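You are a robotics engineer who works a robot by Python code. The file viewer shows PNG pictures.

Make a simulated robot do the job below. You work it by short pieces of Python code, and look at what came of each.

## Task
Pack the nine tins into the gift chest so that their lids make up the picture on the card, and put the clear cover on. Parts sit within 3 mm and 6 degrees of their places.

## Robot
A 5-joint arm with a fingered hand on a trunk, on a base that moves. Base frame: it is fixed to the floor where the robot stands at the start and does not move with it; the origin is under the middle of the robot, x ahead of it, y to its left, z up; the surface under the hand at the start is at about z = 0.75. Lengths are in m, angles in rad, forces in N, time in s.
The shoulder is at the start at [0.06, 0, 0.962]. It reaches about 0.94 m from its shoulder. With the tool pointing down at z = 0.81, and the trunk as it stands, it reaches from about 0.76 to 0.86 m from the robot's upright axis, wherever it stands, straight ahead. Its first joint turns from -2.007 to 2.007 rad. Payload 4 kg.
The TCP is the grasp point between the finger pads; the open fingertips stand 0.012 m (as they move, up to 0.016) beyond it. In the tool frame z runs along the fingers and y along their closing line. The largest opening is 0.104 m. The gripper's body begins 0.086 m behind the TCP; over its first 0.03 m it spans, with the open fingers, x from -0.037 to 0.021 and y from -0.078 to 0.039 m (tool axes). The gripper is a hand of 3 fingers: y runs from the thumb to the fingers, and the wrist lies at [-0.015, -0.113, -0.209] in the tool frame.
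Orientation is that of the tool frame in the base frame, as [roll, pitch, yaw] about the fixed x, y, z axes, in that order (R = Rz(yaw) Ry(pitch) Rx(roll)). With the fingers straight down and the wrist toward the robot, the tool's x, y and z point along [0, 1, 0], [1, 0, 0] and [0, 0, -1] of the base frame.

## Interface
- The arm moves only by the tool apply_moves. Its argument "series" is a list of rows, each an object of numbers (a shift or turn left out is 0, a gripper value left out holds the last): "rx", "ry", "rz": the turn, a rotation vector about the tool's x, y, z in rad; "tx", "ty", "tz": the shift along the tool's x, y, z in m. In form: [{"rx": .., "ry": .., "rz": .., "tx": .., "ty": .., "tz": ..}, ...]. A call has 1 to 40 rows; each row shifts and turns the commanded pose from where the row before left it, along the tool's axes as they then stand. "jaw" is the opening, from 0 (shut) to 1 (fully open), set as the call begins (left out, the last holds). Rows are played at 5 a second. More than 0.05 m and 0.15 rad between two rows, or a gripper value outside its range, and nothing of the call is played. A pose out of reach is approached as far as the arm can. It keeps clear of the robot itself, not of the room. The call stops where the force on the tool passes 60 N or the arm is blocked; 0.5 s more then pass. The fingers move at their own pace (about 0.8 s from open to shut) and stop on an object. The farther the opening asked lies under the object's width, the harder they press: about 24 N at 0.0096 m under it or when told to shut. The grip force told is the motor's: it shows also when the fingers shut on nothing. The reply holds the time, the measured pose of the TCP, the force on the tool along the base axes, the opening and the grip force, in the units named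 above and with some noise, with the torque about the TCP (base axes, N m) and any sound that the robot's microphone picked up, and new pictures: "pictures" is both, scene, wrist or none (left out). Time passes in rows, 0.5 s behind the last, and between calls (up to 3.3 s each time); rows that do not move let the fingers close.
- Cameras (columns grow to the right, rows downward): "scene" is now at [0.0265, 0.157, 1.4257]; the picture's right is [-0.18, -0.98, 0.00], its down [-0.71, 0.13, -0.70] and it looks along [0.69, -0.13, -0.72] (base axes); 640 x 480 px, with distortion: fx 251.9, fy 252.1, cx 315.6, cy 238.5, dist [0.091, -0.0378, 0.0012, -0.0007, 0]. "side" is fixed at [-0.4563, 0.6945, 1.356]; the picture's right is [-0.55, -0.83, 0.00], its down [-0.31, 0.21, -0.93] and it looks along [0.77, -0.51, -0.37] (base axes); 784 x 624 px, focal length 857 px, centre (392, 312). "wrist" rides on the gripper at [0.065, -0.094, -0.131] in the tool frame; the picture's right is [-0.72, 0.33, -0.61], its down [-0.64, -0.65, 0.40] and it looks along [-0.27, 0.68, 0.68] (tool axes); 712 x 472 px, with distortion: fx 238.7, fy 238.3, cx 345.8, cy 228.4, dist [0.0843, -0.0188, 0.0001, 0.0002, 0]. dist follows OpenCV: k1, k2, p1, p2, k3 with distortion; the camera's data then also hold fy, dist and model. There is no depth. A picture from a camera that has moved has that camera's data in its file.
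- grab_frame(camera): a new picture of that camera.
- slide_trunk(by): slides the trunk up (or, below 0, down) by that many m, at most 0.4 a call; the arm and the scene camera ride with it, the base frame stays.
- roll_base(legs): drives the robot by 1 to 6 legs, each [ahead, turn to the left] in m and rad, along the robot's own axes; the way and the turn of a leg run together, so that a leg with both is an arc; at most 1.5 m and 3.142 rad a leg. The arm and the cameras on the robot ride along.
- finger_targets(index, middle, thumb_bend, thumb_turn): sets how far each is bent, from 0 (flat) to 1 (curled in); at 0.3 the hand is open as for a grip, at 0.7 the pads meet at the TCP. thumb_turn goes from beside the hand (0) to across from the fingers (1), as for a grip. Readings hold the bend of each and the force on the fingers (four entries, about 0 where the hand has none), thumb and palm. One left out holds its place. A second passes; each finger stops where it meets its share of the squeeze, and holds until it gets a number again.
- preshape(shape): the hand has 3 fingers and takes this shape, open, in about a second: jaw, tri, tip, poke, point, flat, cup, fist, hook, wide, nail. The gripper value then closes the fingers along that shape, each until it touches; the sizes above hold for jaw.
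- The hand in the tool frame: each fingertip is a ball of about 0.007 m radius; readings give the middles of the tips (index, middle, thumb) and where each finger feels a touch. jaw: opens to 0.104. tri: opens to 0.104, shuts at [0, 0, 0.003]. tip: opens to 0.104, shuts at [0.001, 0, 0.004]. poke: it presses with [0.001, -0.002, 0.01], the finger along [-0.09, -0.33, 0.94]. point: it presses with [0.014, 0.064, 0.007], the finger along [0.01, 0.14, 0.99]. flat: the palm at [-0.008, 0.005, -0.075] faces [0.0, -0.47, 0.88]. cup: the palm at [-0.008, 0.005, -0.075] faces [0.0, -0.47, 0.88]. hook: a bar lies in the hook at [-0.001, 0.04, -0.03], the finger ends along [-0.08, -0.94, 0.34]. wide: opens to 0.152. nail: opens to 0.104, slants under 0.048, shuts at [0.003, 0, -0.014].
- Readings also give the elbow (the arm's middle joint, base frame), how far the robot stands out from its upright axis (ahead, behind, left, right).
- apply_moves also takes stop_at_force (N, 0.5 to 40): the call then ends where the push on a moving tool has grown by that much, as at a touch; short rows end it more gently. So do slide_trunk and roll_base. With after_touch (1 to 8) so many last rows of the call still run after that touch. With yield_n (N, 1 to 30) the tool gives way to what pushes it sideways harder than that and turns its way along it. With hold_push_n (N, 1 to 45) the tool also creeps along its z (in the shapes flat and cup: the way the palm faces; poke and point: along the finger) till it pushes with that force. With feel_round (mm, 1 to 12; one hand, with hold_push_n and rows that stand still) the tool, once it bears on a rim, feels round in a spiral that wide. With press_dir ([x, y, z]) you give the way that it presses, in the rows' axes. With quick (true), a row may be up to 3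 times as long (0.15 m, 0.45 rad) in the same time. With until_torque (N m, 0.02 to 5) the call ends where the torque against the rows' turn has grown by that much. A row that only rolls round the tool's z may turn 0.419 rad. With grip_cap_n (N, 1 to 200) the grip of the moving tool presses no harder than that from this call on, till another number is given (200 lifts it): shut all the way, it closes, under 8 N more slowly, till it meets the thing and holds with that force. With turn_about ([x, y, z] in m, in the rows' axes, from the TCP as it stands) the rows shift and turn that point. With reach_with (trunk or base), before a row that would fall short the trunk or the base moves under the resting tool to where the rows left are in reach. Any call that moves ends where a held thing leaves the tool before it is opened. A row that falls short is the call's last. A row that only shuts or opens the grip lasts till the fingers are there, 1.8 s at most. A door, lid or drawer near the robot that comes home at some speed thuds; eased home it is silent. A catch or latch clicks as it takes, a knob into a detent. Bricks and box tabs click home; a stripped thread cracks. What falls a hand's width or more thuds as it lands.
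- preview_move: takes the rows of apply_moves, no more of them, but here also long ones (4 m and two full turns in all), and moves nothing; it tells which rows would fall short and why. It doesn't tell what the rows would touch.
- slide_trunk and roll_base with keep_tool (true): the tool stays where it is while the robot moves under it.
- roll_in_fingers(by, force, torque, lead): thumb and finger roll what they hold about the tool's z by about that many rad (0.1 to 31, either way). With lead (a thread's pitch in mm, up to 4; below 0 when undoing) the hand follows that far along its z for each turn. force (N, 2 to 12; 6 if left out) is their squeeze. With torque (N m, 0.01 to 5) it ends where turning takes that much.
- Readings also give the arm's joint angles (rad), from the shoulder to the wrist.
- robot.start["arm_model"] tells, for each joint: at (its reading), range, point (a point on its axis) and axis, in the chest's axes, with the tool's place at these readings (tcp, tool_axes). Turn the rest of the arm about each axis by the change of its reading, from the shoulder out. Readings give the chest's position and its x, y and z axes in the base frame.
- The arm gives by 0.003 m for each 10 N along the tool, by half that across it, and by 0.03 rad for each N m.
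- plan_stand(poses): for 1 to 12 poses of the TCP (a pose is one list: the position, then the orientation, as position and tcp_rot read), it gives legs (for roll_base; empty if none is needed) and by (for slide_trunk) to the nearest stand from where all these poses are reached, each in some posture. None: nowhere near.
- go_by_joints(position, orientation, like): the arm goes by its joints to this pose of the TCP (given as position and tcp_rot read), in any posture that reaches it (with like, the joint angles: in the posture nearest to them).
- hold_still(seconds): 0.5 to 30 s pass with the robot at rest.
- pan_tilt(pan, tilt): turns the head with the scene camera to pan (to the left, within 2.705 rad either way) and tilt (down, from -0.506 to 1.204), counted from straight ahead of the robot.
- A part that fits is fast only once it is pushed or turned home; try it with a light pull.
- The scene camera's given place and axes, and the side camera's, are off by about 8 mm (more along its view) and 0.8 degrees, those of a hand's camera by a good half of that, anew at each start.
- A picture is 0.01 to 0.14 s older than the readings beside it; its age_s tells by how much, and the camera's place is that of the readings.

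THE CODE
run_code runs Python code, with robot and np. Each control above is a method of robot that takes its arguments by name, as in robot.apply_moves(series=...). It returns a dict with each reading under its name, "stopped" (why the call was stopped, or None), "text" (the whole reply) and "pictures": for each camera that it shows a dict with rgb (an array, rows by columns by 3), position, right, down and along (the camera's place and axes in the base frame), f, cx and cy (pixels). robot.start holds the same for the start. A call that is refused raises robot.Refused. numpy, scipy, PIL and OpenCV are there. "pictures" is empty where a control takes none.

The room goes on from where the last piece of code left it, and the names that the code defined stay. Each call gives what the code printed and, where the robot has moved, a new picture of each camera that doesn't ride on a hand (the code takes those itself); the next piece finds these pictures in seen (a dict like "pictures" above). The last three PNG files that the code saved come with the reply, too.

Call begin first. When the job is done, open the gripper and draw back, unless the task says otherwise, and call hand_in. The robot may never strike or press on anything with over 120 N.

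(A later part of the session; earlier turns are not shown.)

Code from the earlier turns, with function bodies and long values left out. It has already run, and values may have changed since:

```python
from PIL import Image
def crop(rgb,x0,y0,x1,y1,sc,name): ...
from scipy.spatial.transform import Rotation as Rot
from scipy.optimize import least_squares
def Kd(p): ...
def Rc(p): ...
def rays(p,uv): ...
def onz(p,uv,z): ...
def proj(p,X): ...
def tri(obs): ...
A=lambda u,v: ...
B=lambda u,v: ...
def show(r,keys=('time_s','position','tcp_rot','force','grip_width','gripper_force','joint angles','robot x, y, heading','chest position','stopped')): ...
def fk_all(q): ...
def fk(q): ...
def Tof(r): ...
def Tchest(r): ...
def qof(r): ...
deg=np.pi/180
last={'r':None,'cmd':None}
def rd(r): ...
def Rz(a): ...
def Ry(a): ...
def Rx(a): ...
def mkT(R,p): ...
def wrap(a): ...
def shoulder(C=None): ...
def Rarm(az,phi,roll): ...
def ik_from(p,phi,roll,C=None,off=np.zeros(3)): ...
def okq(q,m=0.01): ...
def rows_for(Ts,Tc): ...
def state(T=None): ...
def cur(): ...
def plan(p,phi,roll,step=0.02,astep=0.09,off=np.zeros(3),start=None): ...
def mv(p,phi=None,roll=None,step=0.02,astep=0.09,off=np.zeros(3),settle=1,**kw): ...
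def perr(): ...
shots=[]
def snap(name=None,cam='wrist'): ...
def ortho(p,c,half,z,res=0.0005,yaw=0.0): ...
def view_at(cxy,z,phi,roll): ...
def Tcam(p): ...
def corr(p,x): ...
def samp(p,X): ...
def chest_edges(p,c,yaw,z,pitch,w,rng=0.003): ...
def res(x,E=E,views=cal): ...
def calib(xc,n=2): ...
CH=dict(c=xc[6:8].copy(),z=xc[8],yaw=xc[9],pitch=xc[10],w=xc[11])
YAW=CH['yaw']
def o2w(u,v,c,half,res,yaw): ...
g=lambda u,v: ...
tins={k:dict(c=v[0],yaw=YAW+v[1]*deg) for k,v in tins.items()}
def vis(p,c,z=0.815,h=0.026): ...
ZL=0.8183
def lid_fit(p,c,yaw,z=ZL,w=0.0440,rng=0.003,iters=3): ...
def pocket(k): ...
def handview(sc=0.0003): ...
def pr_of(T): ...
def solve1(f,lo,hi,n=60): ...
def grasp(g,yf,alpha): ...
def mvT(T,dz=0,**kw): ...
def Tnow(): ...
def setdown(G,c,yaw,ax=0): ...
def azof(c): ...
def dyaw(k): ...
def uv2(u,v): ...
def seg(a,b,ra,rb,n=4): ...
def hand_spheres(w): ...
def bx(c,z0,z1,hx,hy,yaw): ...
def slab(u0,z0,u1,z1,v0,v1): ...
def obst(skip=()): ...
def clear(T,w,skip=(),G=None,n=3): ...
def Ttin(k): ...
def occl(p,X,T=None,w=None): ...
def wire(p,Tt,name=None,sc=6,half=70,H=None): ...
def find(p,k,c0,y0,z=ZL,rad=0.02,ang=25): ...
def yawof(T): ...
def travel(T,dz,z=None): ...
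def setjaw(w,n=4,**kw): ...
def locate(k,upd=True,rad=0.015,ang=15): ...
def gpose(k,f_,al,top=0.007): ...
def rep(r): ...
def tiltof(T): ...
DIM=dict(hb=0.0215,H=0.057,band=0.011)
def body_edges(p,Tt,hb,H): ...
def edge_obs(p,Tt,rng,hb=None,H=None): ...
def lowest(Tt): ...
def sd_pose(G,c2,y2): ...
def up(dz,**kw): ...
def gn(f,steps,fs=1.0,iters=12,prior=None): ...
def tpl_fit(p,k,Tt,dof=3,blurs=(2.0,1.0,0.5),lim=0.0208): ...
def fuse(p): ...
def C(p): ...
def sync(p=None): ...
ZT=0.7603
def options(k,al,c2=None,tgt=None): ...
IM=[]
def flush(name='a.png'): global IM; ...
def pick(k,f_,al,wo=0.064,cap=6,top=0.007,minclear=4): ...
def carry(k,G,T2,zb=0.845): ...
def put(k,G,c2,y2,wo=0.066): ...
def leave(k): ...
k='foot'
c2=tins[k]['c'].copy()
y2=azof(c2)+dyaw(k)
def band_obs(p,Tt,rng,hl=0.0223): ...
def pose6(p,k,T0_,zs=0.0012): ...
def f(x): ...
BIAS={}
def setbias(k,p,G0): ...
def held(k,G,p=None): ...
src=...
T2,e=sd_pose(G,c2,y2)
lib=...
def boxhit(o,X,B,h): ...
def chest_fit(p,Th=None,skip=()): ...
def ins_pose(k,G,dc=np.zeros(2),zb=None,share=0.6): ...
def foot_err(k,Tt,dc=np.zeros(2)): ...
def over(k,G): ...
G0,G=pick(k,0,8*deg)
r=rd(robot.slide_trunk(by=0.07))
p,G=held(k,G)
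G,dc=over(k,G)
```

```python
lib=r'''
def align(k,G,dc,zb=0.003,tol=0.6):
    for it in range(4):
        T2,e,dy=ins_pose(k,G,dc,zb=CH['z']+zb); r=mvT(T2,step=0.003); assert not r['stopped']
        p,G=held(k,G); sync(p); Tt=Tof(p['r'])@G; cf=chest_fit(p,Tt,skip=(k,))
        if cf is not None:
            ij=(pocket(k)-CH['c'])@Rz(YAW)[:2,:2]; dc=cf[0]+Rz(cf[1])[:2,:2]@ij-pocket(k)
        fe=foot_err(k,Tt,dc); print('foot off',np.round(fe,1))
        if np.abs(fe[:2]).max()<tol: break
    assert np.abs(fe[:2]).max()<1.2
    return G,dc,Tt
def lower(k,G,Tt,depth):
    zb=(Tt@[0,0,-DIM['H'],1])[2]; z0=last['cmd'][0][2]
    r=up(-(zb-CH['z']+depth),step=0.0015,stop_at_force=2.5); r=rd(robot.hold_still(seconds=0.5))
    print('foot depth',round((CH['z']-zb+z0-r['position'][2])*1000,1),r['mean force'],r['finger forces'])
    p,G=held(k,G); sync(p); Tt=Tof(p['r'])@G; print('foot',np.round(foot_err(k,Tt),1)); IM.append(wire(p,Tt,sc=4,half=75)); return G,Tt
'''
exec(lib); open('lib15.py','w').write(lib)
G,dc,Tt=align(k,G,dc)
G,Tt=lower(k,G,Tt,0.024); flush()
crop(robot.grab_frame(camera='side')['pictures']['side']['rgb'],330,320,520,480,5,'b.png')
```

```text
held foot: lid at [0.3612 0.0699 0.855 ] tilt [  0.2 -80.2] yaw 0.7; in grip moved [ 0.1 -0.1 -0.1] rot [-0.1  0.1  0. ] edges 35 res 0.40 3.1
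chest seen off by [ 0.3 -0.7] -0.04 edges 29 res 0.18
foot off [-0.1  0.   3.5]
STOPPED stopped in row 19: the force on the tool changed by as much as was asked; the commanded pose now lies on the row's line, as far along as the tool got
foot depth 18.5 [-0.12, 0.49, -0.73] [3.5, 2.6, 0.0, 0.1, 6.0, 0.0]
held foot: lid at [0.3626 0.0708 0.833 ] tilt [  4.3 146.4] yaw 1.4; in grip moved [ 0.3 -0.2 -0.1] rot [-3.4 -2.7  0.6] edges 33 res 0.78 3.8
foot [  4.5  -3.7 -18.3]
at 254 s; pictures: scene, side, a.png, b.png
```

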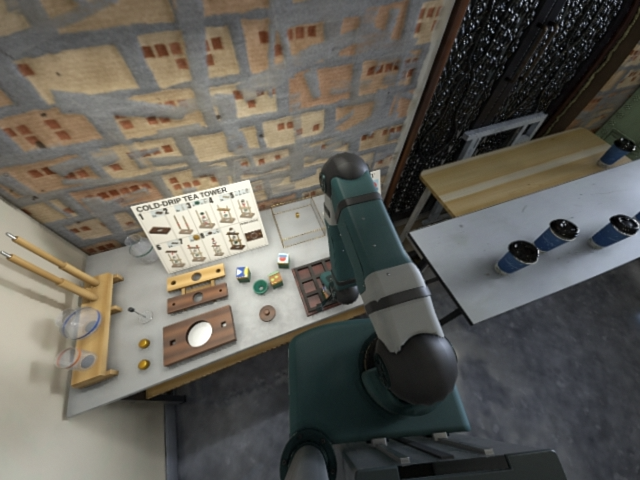

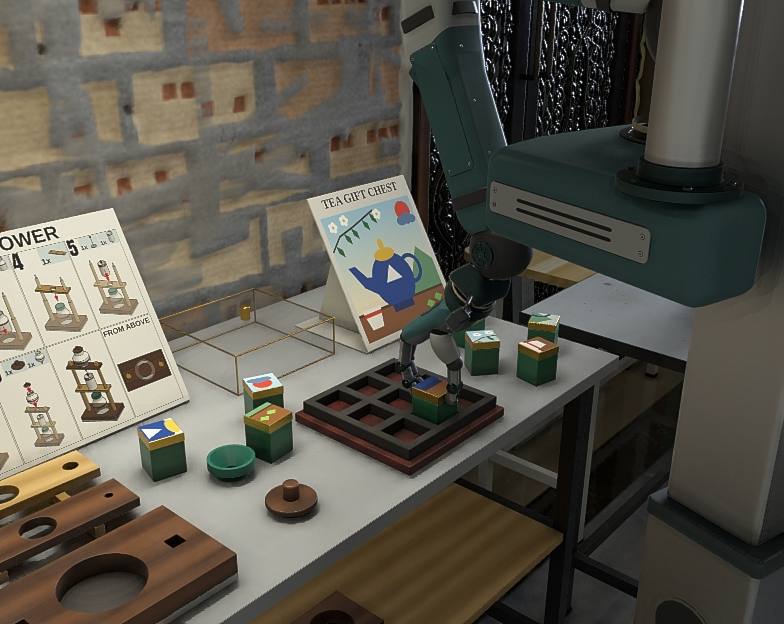

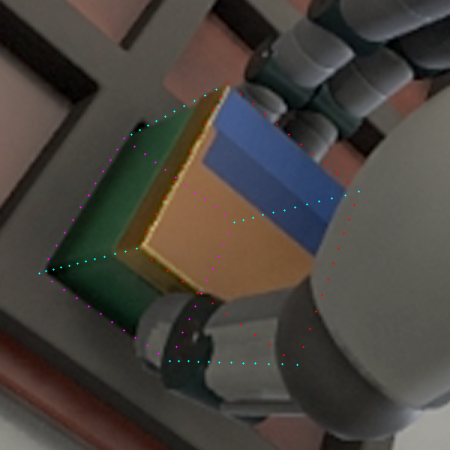

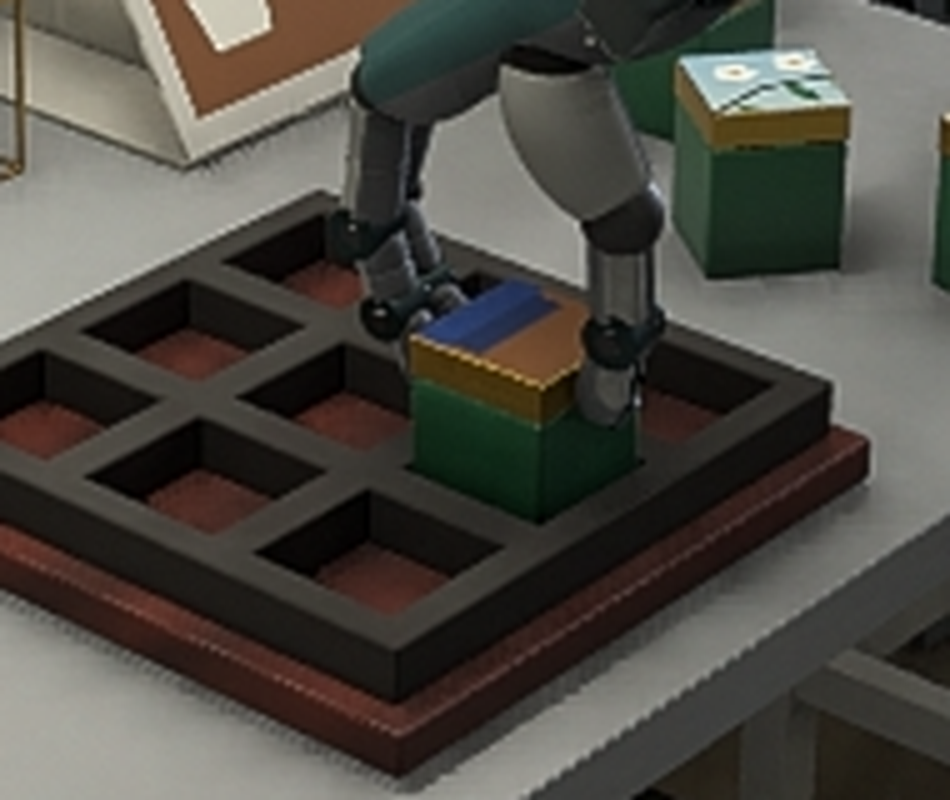

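```python
lib=r'''
ZS=0.8323
def lower(k,G,Tt,depth):
    zb=(Tt@[0,0,-DIM['H'],1])[2]; z0=last['cmd'][0][2]
    r=up(-(zb-CH['z']+depth),step=0.0015,stop_at_force=2.5); p=C(snap()); r=p['r']; sync(p)
    d=(CH['z']-zb+z0-r['position'][2])*1000; print('foot depth',round(d,1),r['mean force'],r['finger forces'])
    IM.append(wire(p,Tof(p['r'])@G,sc=4,half=75)); return d
def release(k,wo=0.052):
    r=setjaw(wo,n=5); print('open',r['grip_width'],r['finger forces'],r['force'])
    tins[k].update(c=pocket(k),yaw=YAW,z=ZS)
    r=up(0.015,step=0.003,stop_at_force=3); assert not r['stopped']
    r=up(0.045,step=0.015); p,Tt=locate(k,rad=0.006,ang=6); sync(p); IM.append(wire(p,Tt,sc=4,half=75))
    print('seat off',np.round((Tt[:2,3]-pocket(k))@Rz(YAW)[:2,:2]*1000,1))
'''
exec(lib); open('lib16.py','w').write(lib)
release(k); flush()
for c2 in [uv2(u,v) for u,v in ((0.36,-0.2),(0.35,-0.265),(0.535,-0.215),(0.55,-0.2),(0.55,-0.17))]:
    print(c2@Rz(YAW)[:2,:2]); options('cup',15*deg,c2)
```

```text
open 0.0519 [0.0, 0.1, 0.0, 0.0, 0.0, 0.0] [0.1, 0.2, -0.2]
foot: at [0.3619 0.0693] moved [ 1.0195 -1.4229] yaw 0.3 (+0.3) match 0.89 res 3.0 seen 0.95
seat off [ 0.6 -1.6]
[ 0.36 -0.2 ]
cup     f1 th  -13 phi  205 roll   148 True [(33.0, 'flow')] -> tilt -18.7 phi  167 roll   -77 True [(7.5, 'chest')]
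cup     f2 th   37 phi  138 roll    64 True [(33.4, 'handle')] -> tilt  33.9 phi  202 roll  -171 True [(30.4, 'flow')]
cup     f3 th  -12 phi  155 roll   -29 True [(8.2, 'flow')] -> tilt  22.4 phi  191 roll    86 True [(35.5, 'chestbase')]
[ 0.35  -0.265]
cup     f1 th  -13 phi  205 roll   148 True [(33.0, 'flow')] -> tilt -18.8 phi  167 roll   -78 True [(-2.9, 'flow')]
cup     f2 th   37 phi  138 roll    64 True [(33.4, 'handle')] -> tilt  33.8 phi  202 roll  -171 True [(37.2, 'handle')]
cup     f3 th  -12 phi  155 roll   -29 True [(8.2, 'flow')] -> tilt  22.2 phi  191 roll    86 True [(42.7, 'flow')]
[ 0.535 -0.215]
cup     f1 th  -13 phi  205 roll   148 True [(33.0, 'flow')] -> tilt -19.2 phi  167 roll   -80 True [(26.5, 'chestbase')]
cup     f2 th   37 phi  138 roll    64 True [(33.4, 'handle')] -> tilt  33.6 phi  202 roll  -171 True [(2.4, 'flow')]
cup     f3 th  -12 phi  155 roll   -29 True [(8.2, 'flow')] -> tilt  21.8 phi  191 roll    89 True [(-18.1, 'branch')]
[ 0.55 -0.2 ]
cup     f1 th  -13 phi  205 roll   148 True [(33.0, 'flow')] -> tilt -19.3 phi  167 roll   -80 True [(29.1, 'chestbase')]
cup     f2 th   37 phi  138 roll    64 True [(33.4, 'handle')] -> tilt  33.6 phi  202 roll  -171 True [(21.3, 'branch')]
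cup     f3 th  -12 phi  155 roll   -29 True [(8.2, 'flow')] -> tilt  21.8 phi  191 roll    89 True [(-9.8, 'branch')]
[ 0.55 -0.17]
cup     f1 th  -13 phi  205 roll   148 True [(33.0, 'flow')] -> tilt -19.2 phi  167 roll   -80 True [(4.4, 'chestbase')]
cup     f2 th   37 phi  138 roll    64 True [(33.4, 'handle')] -> tilt  33.6 phi  202 roll  -171 True [(13.5, 'chestbase')]
cup     f3 th  -12 phi  155 roll   -29 True [(8.2, 'flow')] -> tilt  21.8 phi  191 roll    89 True [(7.4, 'chestbase')]
at 259 s; pictures: scene, side, a.png
```

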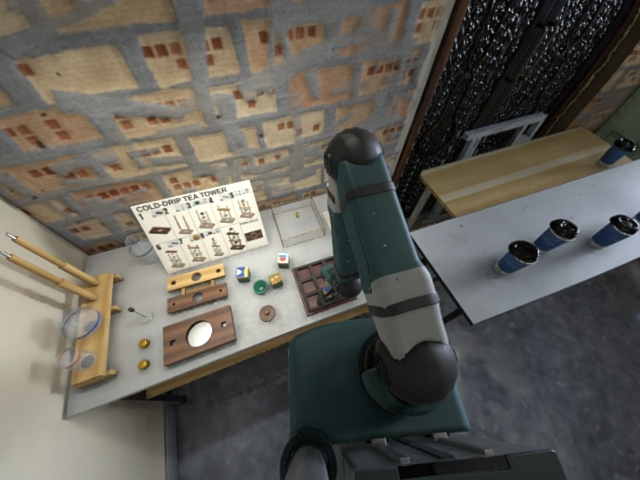

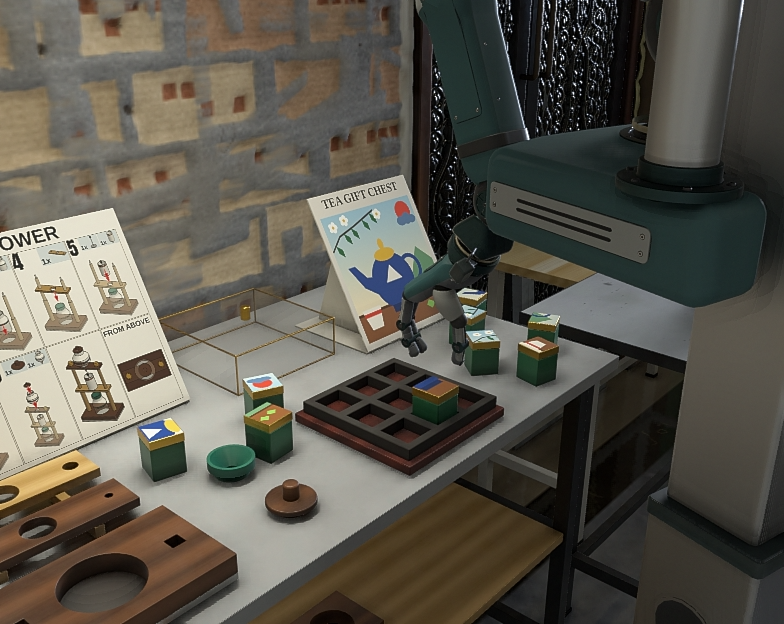

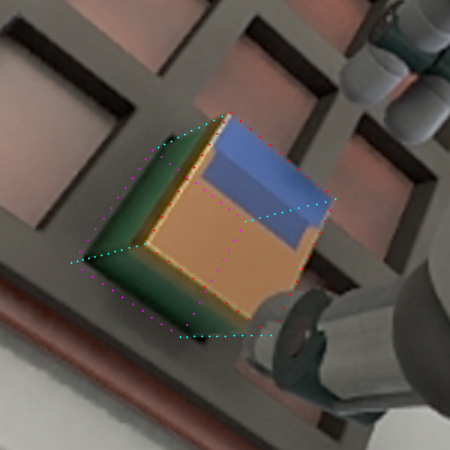

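```python
k='cup'; G0,G=pick(k,1,16*deg)
c2=uv2(0.545,-0.205); y2=azof(c2)+dyaw(k); T2,e=sd_pose(G,c2,y2); print(e/deg,clear(T2,0.072,skip=(k,),G=G))
G=carry(k,G,T2); T2,e=sd_pose(G,c2,y2); print(e/deg,clear(T2,0.072,skip=(k,),G=G))
flush()
```

```text
pick cup theta -12.4 [(33.1, 'flow'), (51.3, 'handle'), (94.6, 'branch')]
Traceback (most recent call last):
  File "code33", line 2, in <module>
    k='cup'; G0,G=pick(k,1,16*deg)
                  ~~~~^^^^^^^^^^^^
RuntimeError: out of range at 1.0: [-0.197   0.8736  2.5638 -0.8391 -0.0893]
at 260 s; pictures: scene, side
```

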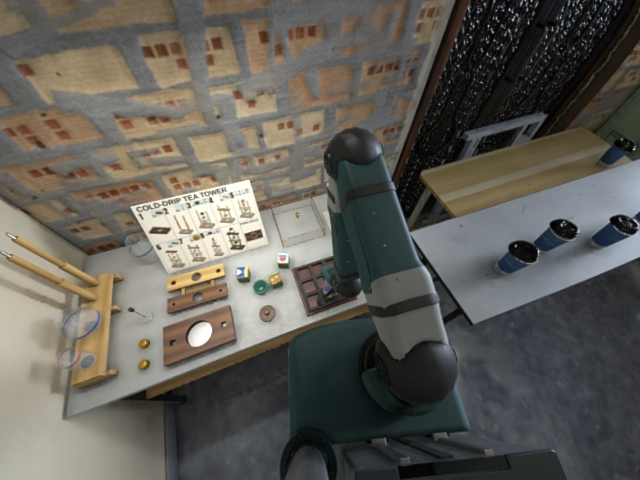

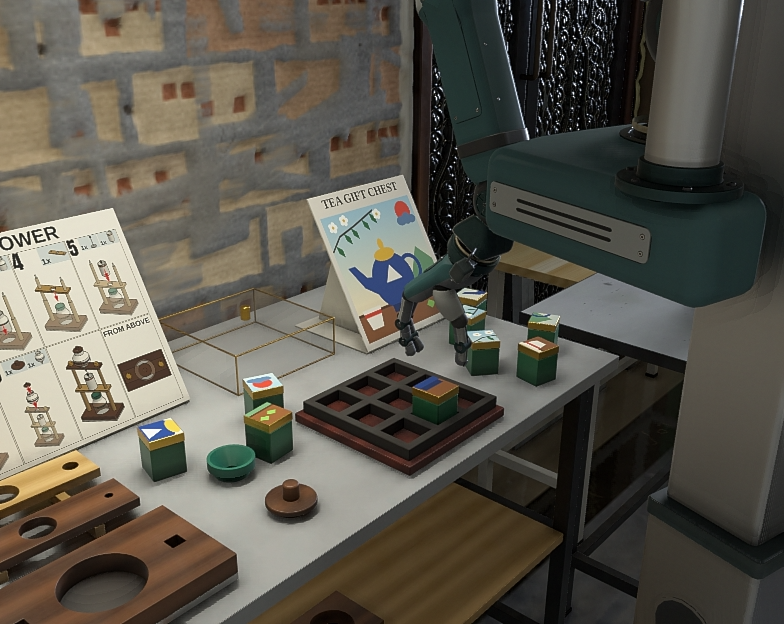

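```python
lib=r'''
SAFE=0.915
def travel(T,dz,z=None):
    p,ph,ro=cur(); phi,roll,_=pr_of(T); tgt=T[:3,3]+[0,0,dz]; z=max(SAFE if z is None else z,tgt[2])
    if p[2]<z-0.004: mv([p[0],p[1],z],settle=0)
    Tc,Ts,_=plan([tgt[0],tgt[1],z],phi,roll,step=0.025,astep=0.12); cl=min(clear(T_,last['r']['grip_width'],n=1)[0] for T_ in Ts); assert cl[0]>12,cl
    r=mv([tgt[0],tgt[1],z],phi,roll,step=0.025,astep=0.12,settle=0)
    if z>tgt[2]+1e-4: r=mv(tgt)
    return r
def trunk_to(z):
    r=rd(robot.slide_trunk(by=float(z-last['r']['chest position'][2]))); p=C(snap()); sync(p); return r
'''
exec(lib); open('lib17.py','w').write(lib)
k='cup'; G0,G=pick(k,1,16*deg)
c2=uv2(0.545,-0.205); y2=azof(c2)+dyaw(k); T2,e=sd_pose(G,c2,y2); print(e/deg,clear(T2,0.072,skip=(k,),G=G))
G=carry(k,G,T2); T2,e=sd_pose(G,c2,y2); print(e/deg,clear(T2,0.072,skip=(k,),G=G))
flush()
```

```text
pick cup theta -12.4 [(33.1, 'flow'), (51.3, 'handle'), (94.6, 'branch')]
cup: at [ 0.4126 -0.1644] moved [ 0.1845 -0.6961] yaw 78.0 (+0.1) match 0.98 res 2.8 seen 1.00
cup: at [ 0.4129 -0.1642] moved [0.3292 0.1821] yaw 78.2 (+0.2) match 0.77 res 7.1 seen 0.81
cup: at [ 0.4127 -0.1652] moved [-0.2713 -0.988 ] yaw 78.2 (-0.0) match 0.71 res 7.3 seen 0.76
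bias [-1.1 -0.5  1.2] [ 0.5 -0.1  0.5]
grip 0.0437 [3.3, 1.9, 0.0, 0.0, 5.1, 0.1]
held cup: lid at [ 0.4109 -0.1654  0.8296] tilt [  1.6 164.6] yaw 77.3; in grip moved [ 0.3  1.6 -0.1] rot [-1.5  0.5 -0.9] edges 34 res 0.44 6.9
-19.948180197051073 [(13.0, 'table'), (27.8, 'chestbase'), (34.4, 'card')]
way (25.3, 'flow')
held cup: lid at [ 0.5861 -0.0349  0.9106] tilt [20.6 73.9] yaw -30.3; in grip moved [ 0.2  0.2 -0.1] rot [-0.6  0.1  0.2] edges 35 res 0.32 10.7
-20.444810578129708 [(13.2, 'table'), (28.1, 'chestbase'), (34.4, 'card')]
at 291 s; pictures: scene, side, a.png
```

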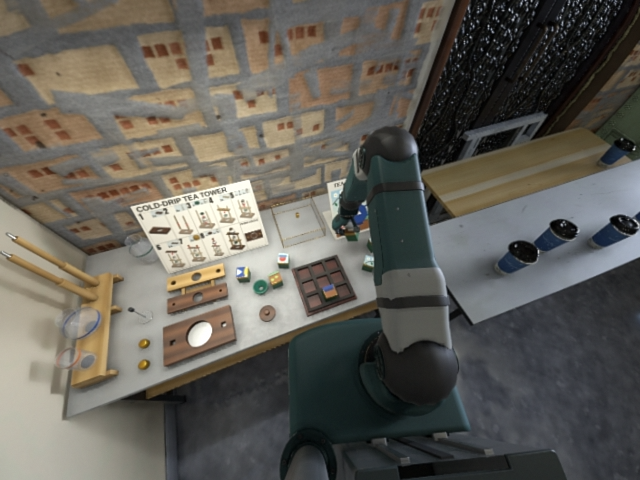

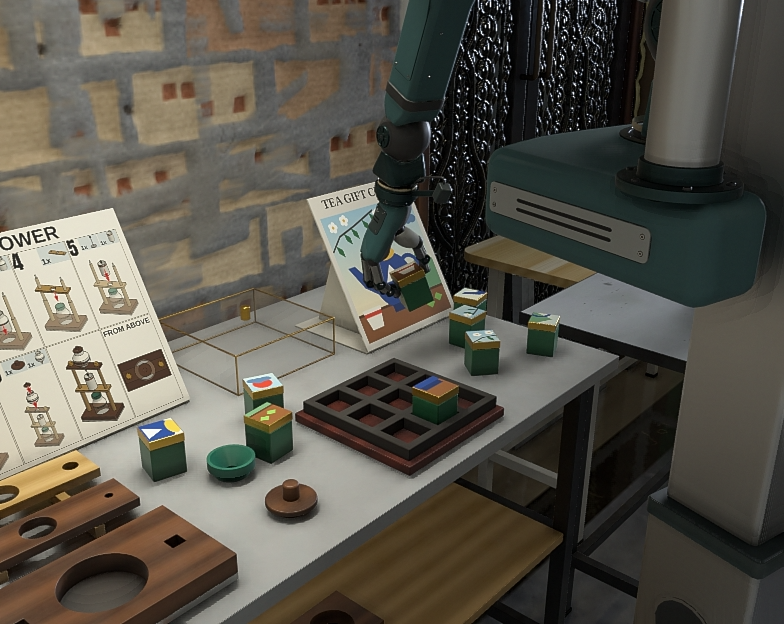

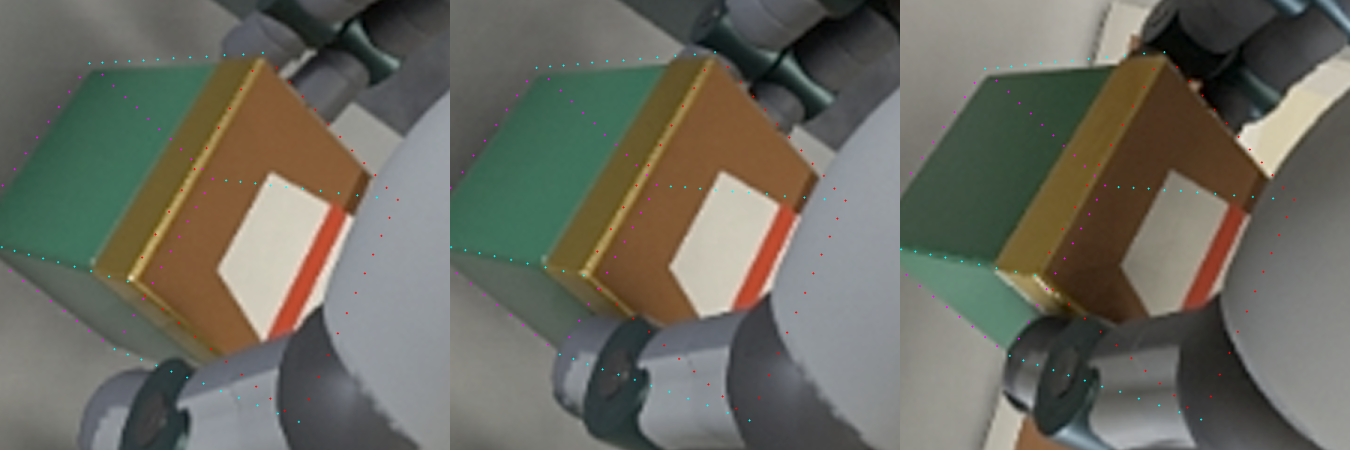

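```python
old=dict(tins[k]); tins[k].update(c=c2,yaw=y2); print([ (w,clear(T2,w,n=2)) for w in (0.045,0.055,0.066,0.075)]); tins[k].update(old)
put(k,G,c2,y2,wo=0.072); flush()
crop(robot.grab_frame(camera='side')['pictures']['side']['rgb'],340,260,500,400,6,'b.png')
```

```text
[(0.045, [(-2.7, 'cup'), (20.7, 'table')]), (0.055, [(0.1, 'cup'), (18.0, 'table')]), (0.066, [(3.2, 'cup'), (14.9, 'table')]), (0.075, [(5.7, 'cup'), (12.4, 'table')])]
put tilt -20.4 [167. -80.  -0.] [(28.1, 'chestbase'), (34.4, 'card'), (40.6, 'chest')]
STOPPED stopped in row 9: the force on the tool changed by as much as was asked; the commanded pose now lies on the row's line, as far along as the tool got
touch at 0.00010598575193998538 True
cup: at [ 0.5798 -0.0591] moved [ 0.2072 -2.7432] yaw -30.3 (+0.4) match 0.60 res 10.0 seen 0.67
[(4.5, 'cup'), (12.9, 'table'), (28.5, 'chestbase')]
at 300 s; pictures: scene, side, a.png, b.png
```

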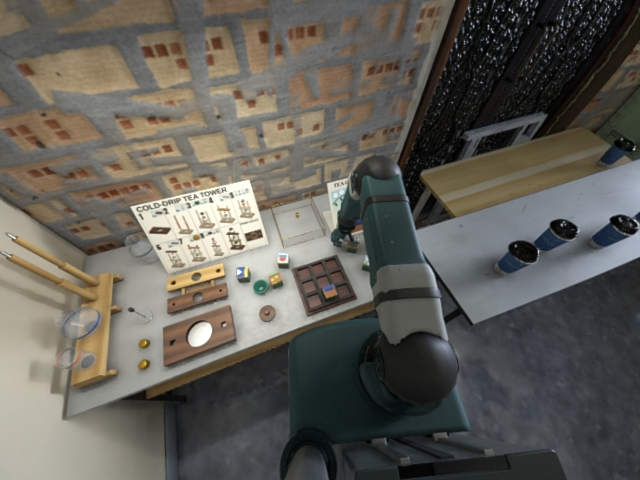

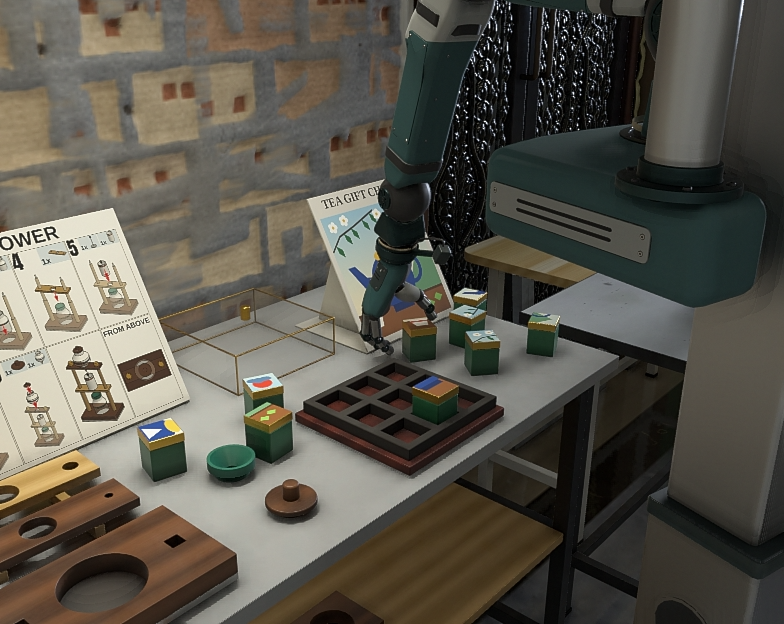

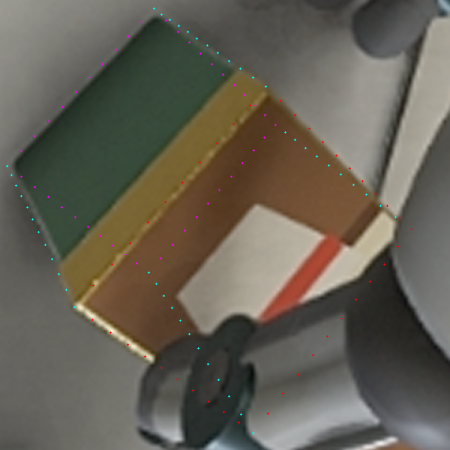

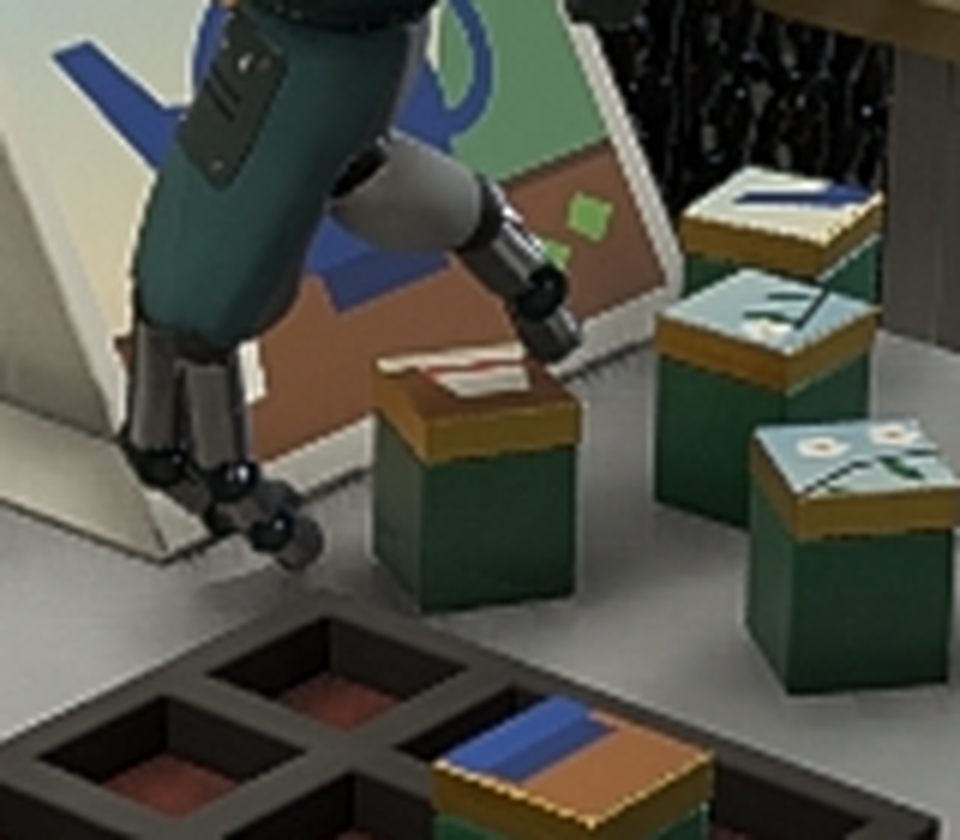

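```python
leave(k)
G0,G=pick(k,0,8*deg)
G,dc=over(k,G)
G,dc,Tt=align(k,G,dc)
print(clear(mkT(np.eye(3),[0,0,-0.022])@Tnow(),0.052,skip=(k,'table')))
flush()
```

```text
cup: at [ 0.5793 -0.059 ] moved [-0.4517  0.0891] yaw -31.2 (-0.9) match 0.96 res 4.2 seen 1.00
yaw error -0.2
pick cup theta 4.2 [(42.4, 'card'), (49.0, 'branch'), (50.8, 'flow')]
cup: at [ 0.5788 -0.0593] moved [-0.5502 -0.2642] yaw -31.1 (+0.0) match 0.93 res 2.8 seen 0.95
cup: at [ 0.5794 -0.059 ] moved [0.6357 0.305 ] yaw -31.1 (+0.0) match 0.90 res 5.0 seen 0.90
cup: at [ 0.5793 -0.0594] moved [-0.0875 -0.4459] yaw -31.0 (+0.1) match 0.90 res 6.1 seen 0.88
bias [-0.5  0.4  1. ] [-0.6 -0.3 -0.1]
grip 0.0412 [3.9, 2.4, 0.0, 0.1, 6.2, 0.0]
held cup: lid at [ 0.5797 -0.0593  0.8274] tilt [  1.2 -31.8] yaw -30.9; in grip moved [ 0.2 -0.2 -0.5] rot [0.3 1.2 0. ] edges 34 res 0.22 7.6
insert tilt -0.2 yaw -0.2 [150.   8.  -0.]
way (26.7, 'foot')
held cup: lid at [0.3445 0.1318 0.9175] tilt [  0.2 -27.1] yaw -1.1; in grip moved [-0.3 -0.   0.1] rot [ 0.1 -0.1 -0.6] edges 34 res 0.31 6.8
held cup: lid at [0.3475 0.1282 0.861 ] tilt [ 0.7 27.4] yaw -0.3; in grip moved [-0.  -0.1  0.5] rot [0.4 0.8 0.2] edges 33 res 0.26 6.9
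chest seen off by [ 0.3 -0.8] -0.05 edges 11 res 0.17
foot off [ 1.2 -1.4  9.6]
held cup: lid at [0.3458 0.13   0.8529] tilt [ 0.1 21.7] yaw 0.2; in grip moved [-0.   0.  -0.1] rot [ 0.  -0.1  0.1] edges 33 res 0.47 6.9
chest seen off by [ 0.5 -0.3] 0.11 edges 8 res 0.22
foot off [0.5 0.6 1.5]
held cup: lid at [0.3434 0.1288 0.8554] tilt [ 0.2 42.5] yaw -0.1; in grip moved [-0.1  0.1  0.1] rot [-0.1  0.1 -0.2] edges 33 res 0.28 6.9
chest seen off by [-0.9 -0.8] 0.49 edges 8 res 0.24
foot off [-0.4  0.6  4. ]
held cup: lid at [0.3458 0.1286 0.854 ] tilt [  0.3 171.1] yaw -0.0; in grip moved [ 0.  -0.  -0.1] rot [0.1 0.  0. ] edges 33 res 0.20 6.8
chest seen off by [ 0.4 -0.6] 0.07 edges 8 res 0.24
foot off [ 0.5 -0.7  2.6]
held cup: lid at [0.3443 0.1278 0.8547] tilt [   0.5 -168.6] yaw 1.1; in grip moved [-0.1 -0.5 -0.1] rot [ 0.1 -0.2  1. ] edges 32 res 0.28 6.7
chest seen off by [-0.2 -1.1] 0.23 edges 8 res 0.29
foot off [ 0.1 -0.4  3.3]
[(16.7, 'chest'), (25.6, 'foot'), (33.2, 'chestbase')]
at 333 s; pictures: scene, side, a.png
```

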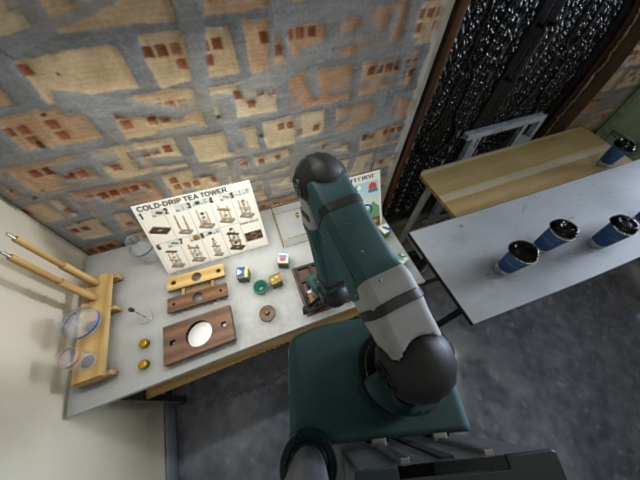

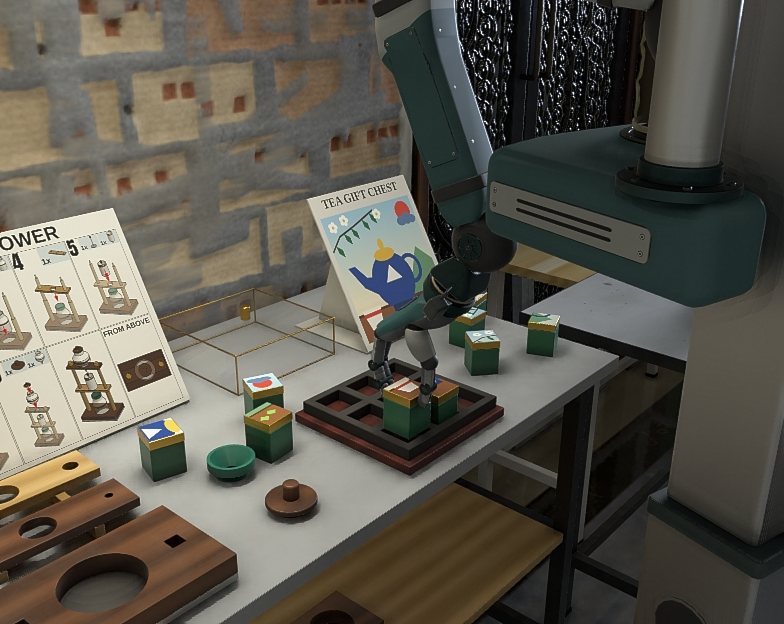

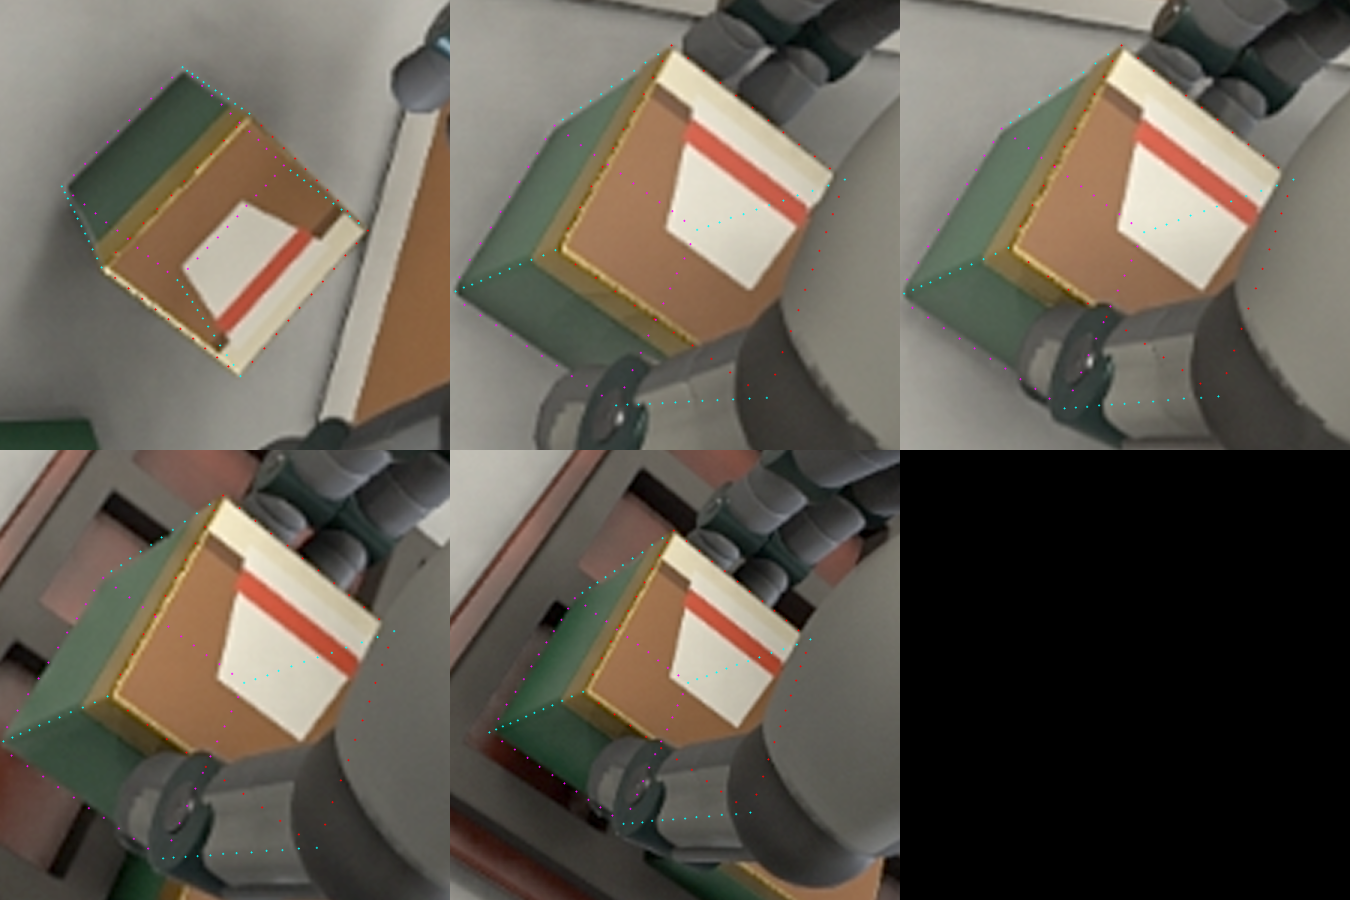

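```python
d=lower(k,G,Tt,0.023); assert d>15
release(k); flush()
for c2 in [uv2(u,v) for u,v in ((0.545,-0.205),(0.36,-0.27),(0.41,0.14))]:
    print(c2@Rz(YAW)[:2,:2]); options('leaf',15*deg,c2)
```

```text
STOPPED stopped in row 17: the force on the tool changed by as much as was asked; the commanded pose now lies on the row's line, as far along as the tool got
foot depth 17.5 [0.34, 0.07, 0.96] [4.0, 3.0, 0.0, 0.1, 6.1, 0.0]
open 0.0513 [0.0, 0.1, 0.0, 0.0, 0.0, 0.0] [-0.6, 1.1, -0.3]
cup: at [0.3449 0.1275] moved [-0.167  -2.1709] yaw 0.0 (+0.0) match 0.93 res 4.3 seen 0.87
seat off [-0.7 -2.1]
[ 0.545 -0.205]
leaf    f0 th    5 phi  157 roll    14 True [(11.5, 'sun')] -> tilt -10.3 phi  157 roll   -14 True [(32.3, 'card')]
leaf    f2 th    8 phi  203 roll  -160 True [(28.0, 'funnel')] -> tilt  13.4 phi  203 roll   165 True [(11.6, 'flow')]
[ 0.36 -0.27]
leaf    f0 th    5 phi  157 roll    14 True [(11.5, 'sun')] -> tilt -10.3 phi  157 roll   -13 True [(18.2, 'flow')]
leaf    f2 th    8 phi  203 roll  -160 True [(28.0, 'funnel')] -> tilt  13.5 phi  203 roll   165 True [(30.0, 'flow')]
[0.41 0.14]
leaf    f0 th    5 phi  157 roll    14 True [(11.5, 'sun')] -> tilt -10.3 phi  157 roll   -13 True [(11.5, 'brown')]
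leaf    f2 th    8 phi  203 roll  -160 True [(28.0, 'funnel')] -> tilt  13.5 phi  203 roll   165 True [(17.6, 'chest')]
at 343 s; pictures: scene, side, a.png
```

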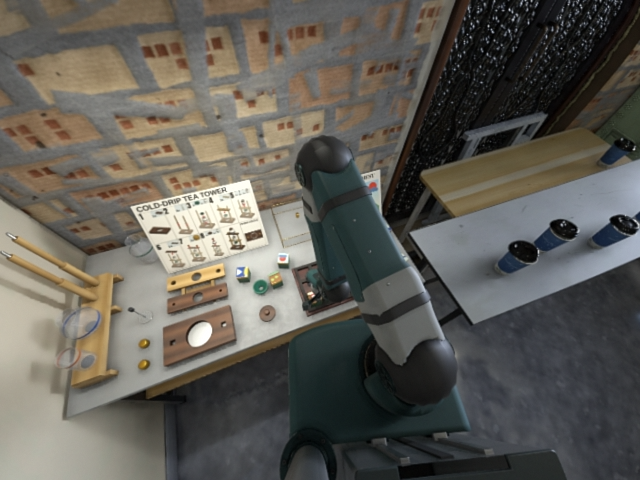

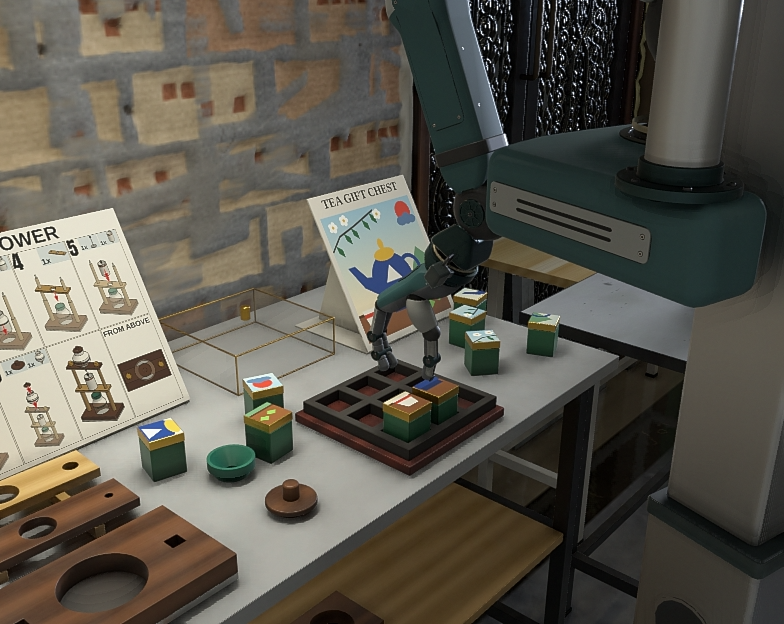

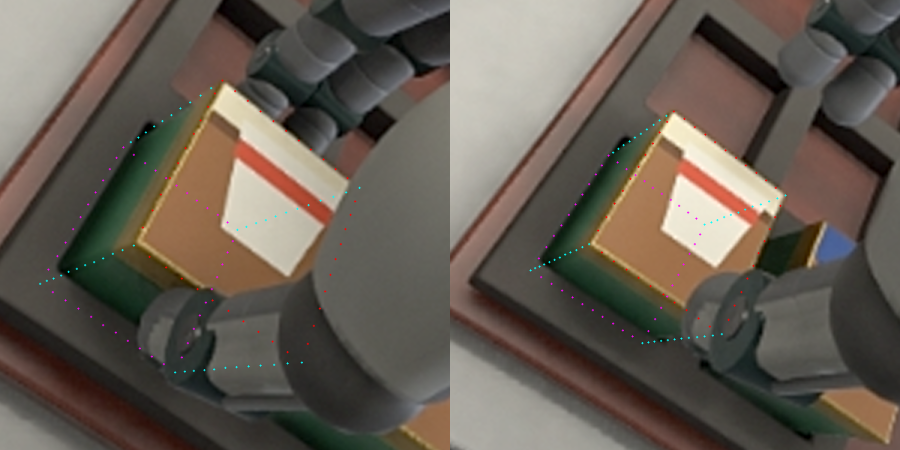

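```python
ZS=0.8335
for k_ in ('foot','cup'): tins[k_]['z']=ZS
STG=uv2(0.545,-0.205)
def turn(k,f_,c2=STG,al=15*deg,tgt=None,wo=0.068,**kw):
    G0,G=pick(k,f_,al,**kw)
    y2=azof(c2)+(dyaw(k) if tgt is None else tgt); T2,e=sd_pose(G,c2,y2); print('tilt',e/deg,clear(T2,wo,skip=(k,),G=G))
    G=carry(k,G,T2,zb=0.85); last['G']=G
    put(k,G,c2,y2,wo=wo); leave(k)
k='leaf'; turn(k,0); flush()
```

```text
pick leaf theta 5.2 [(11.5, 'sun'), (19.6, 'funnel'), (52.4, 'brown')]
leaf: at [0.4421 0.2795] moved [0.938  0.0045] yaw 5.8 (-0.2) match 0.85 res 2.8 seen 0.96
leaf: at [0.4426 0.2792] moved [ 0.523  -0.3012] yaw 6.3 (+0.4) match 0.68 res 5.8 seen 0.87
leaf: at [0.4422 0.2789] moved [-0.3367 -0.2359] yaw 6.2 (-0.1) match 0.66 res 6.0 seen 0.85
bias [-0.3  0.3  0.7] [-0.6 -0.5 -0.1]
grip 0.0426 [3.0, 2.4, 0.1, 0.0, 5.3, 0.0]
held leaf: lid at [0.4424 0.2798 0.8286] tilt [ 1.7 30.2] yaw 6.3; in grip moved [ 0.5  0.1 -0.2] rot [-0.2  1.7  0. ] edges 31 res 0.21 5.6
tilt -10.820617599549198 [(29.4, 'table'), (32.1, 'card'), (40.5, 'chestbase')]
way (41.5, 'sun')
held leaf: lid at [ 0.5797 -0.0457  0.9171] tilt [10.5 96.4] yaw -8.3; in grip moved [ 0.3 -0.1 -0.2] rot [ 0.5  0.4 -0.1] edges 31 res 0.22 5.7
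put tilt -10.6 [155. -14.  -0.] [(32.5, 'card'), (40.7, 'chestbase'), (47.5, 'flow')]
STOPPED stopped in row 8: the force on the tool changed by as much as was asked; the commanded pose now lies on the row's line, as far along as the tool got
touch at -0.00025764620008272843 True
leaf: at [ 0.5776 -0.0506] moved [-1.9083  5.7025] yaw -10.0 (-1.7) match 0.66 res 4.5 seen 0.79
[(9.8, 'leaf'), (29.0, 'table'), (32.5, 'card')]
leaf: at [ 0.5783 -0.0512] moved [ 0.6214 -0.5772] yaw -10.2 (-0.2) match 0.91 res 2.8 seen 1.00
yaw error -2.4
at 375 s; pictures: scene, side, a.png
```

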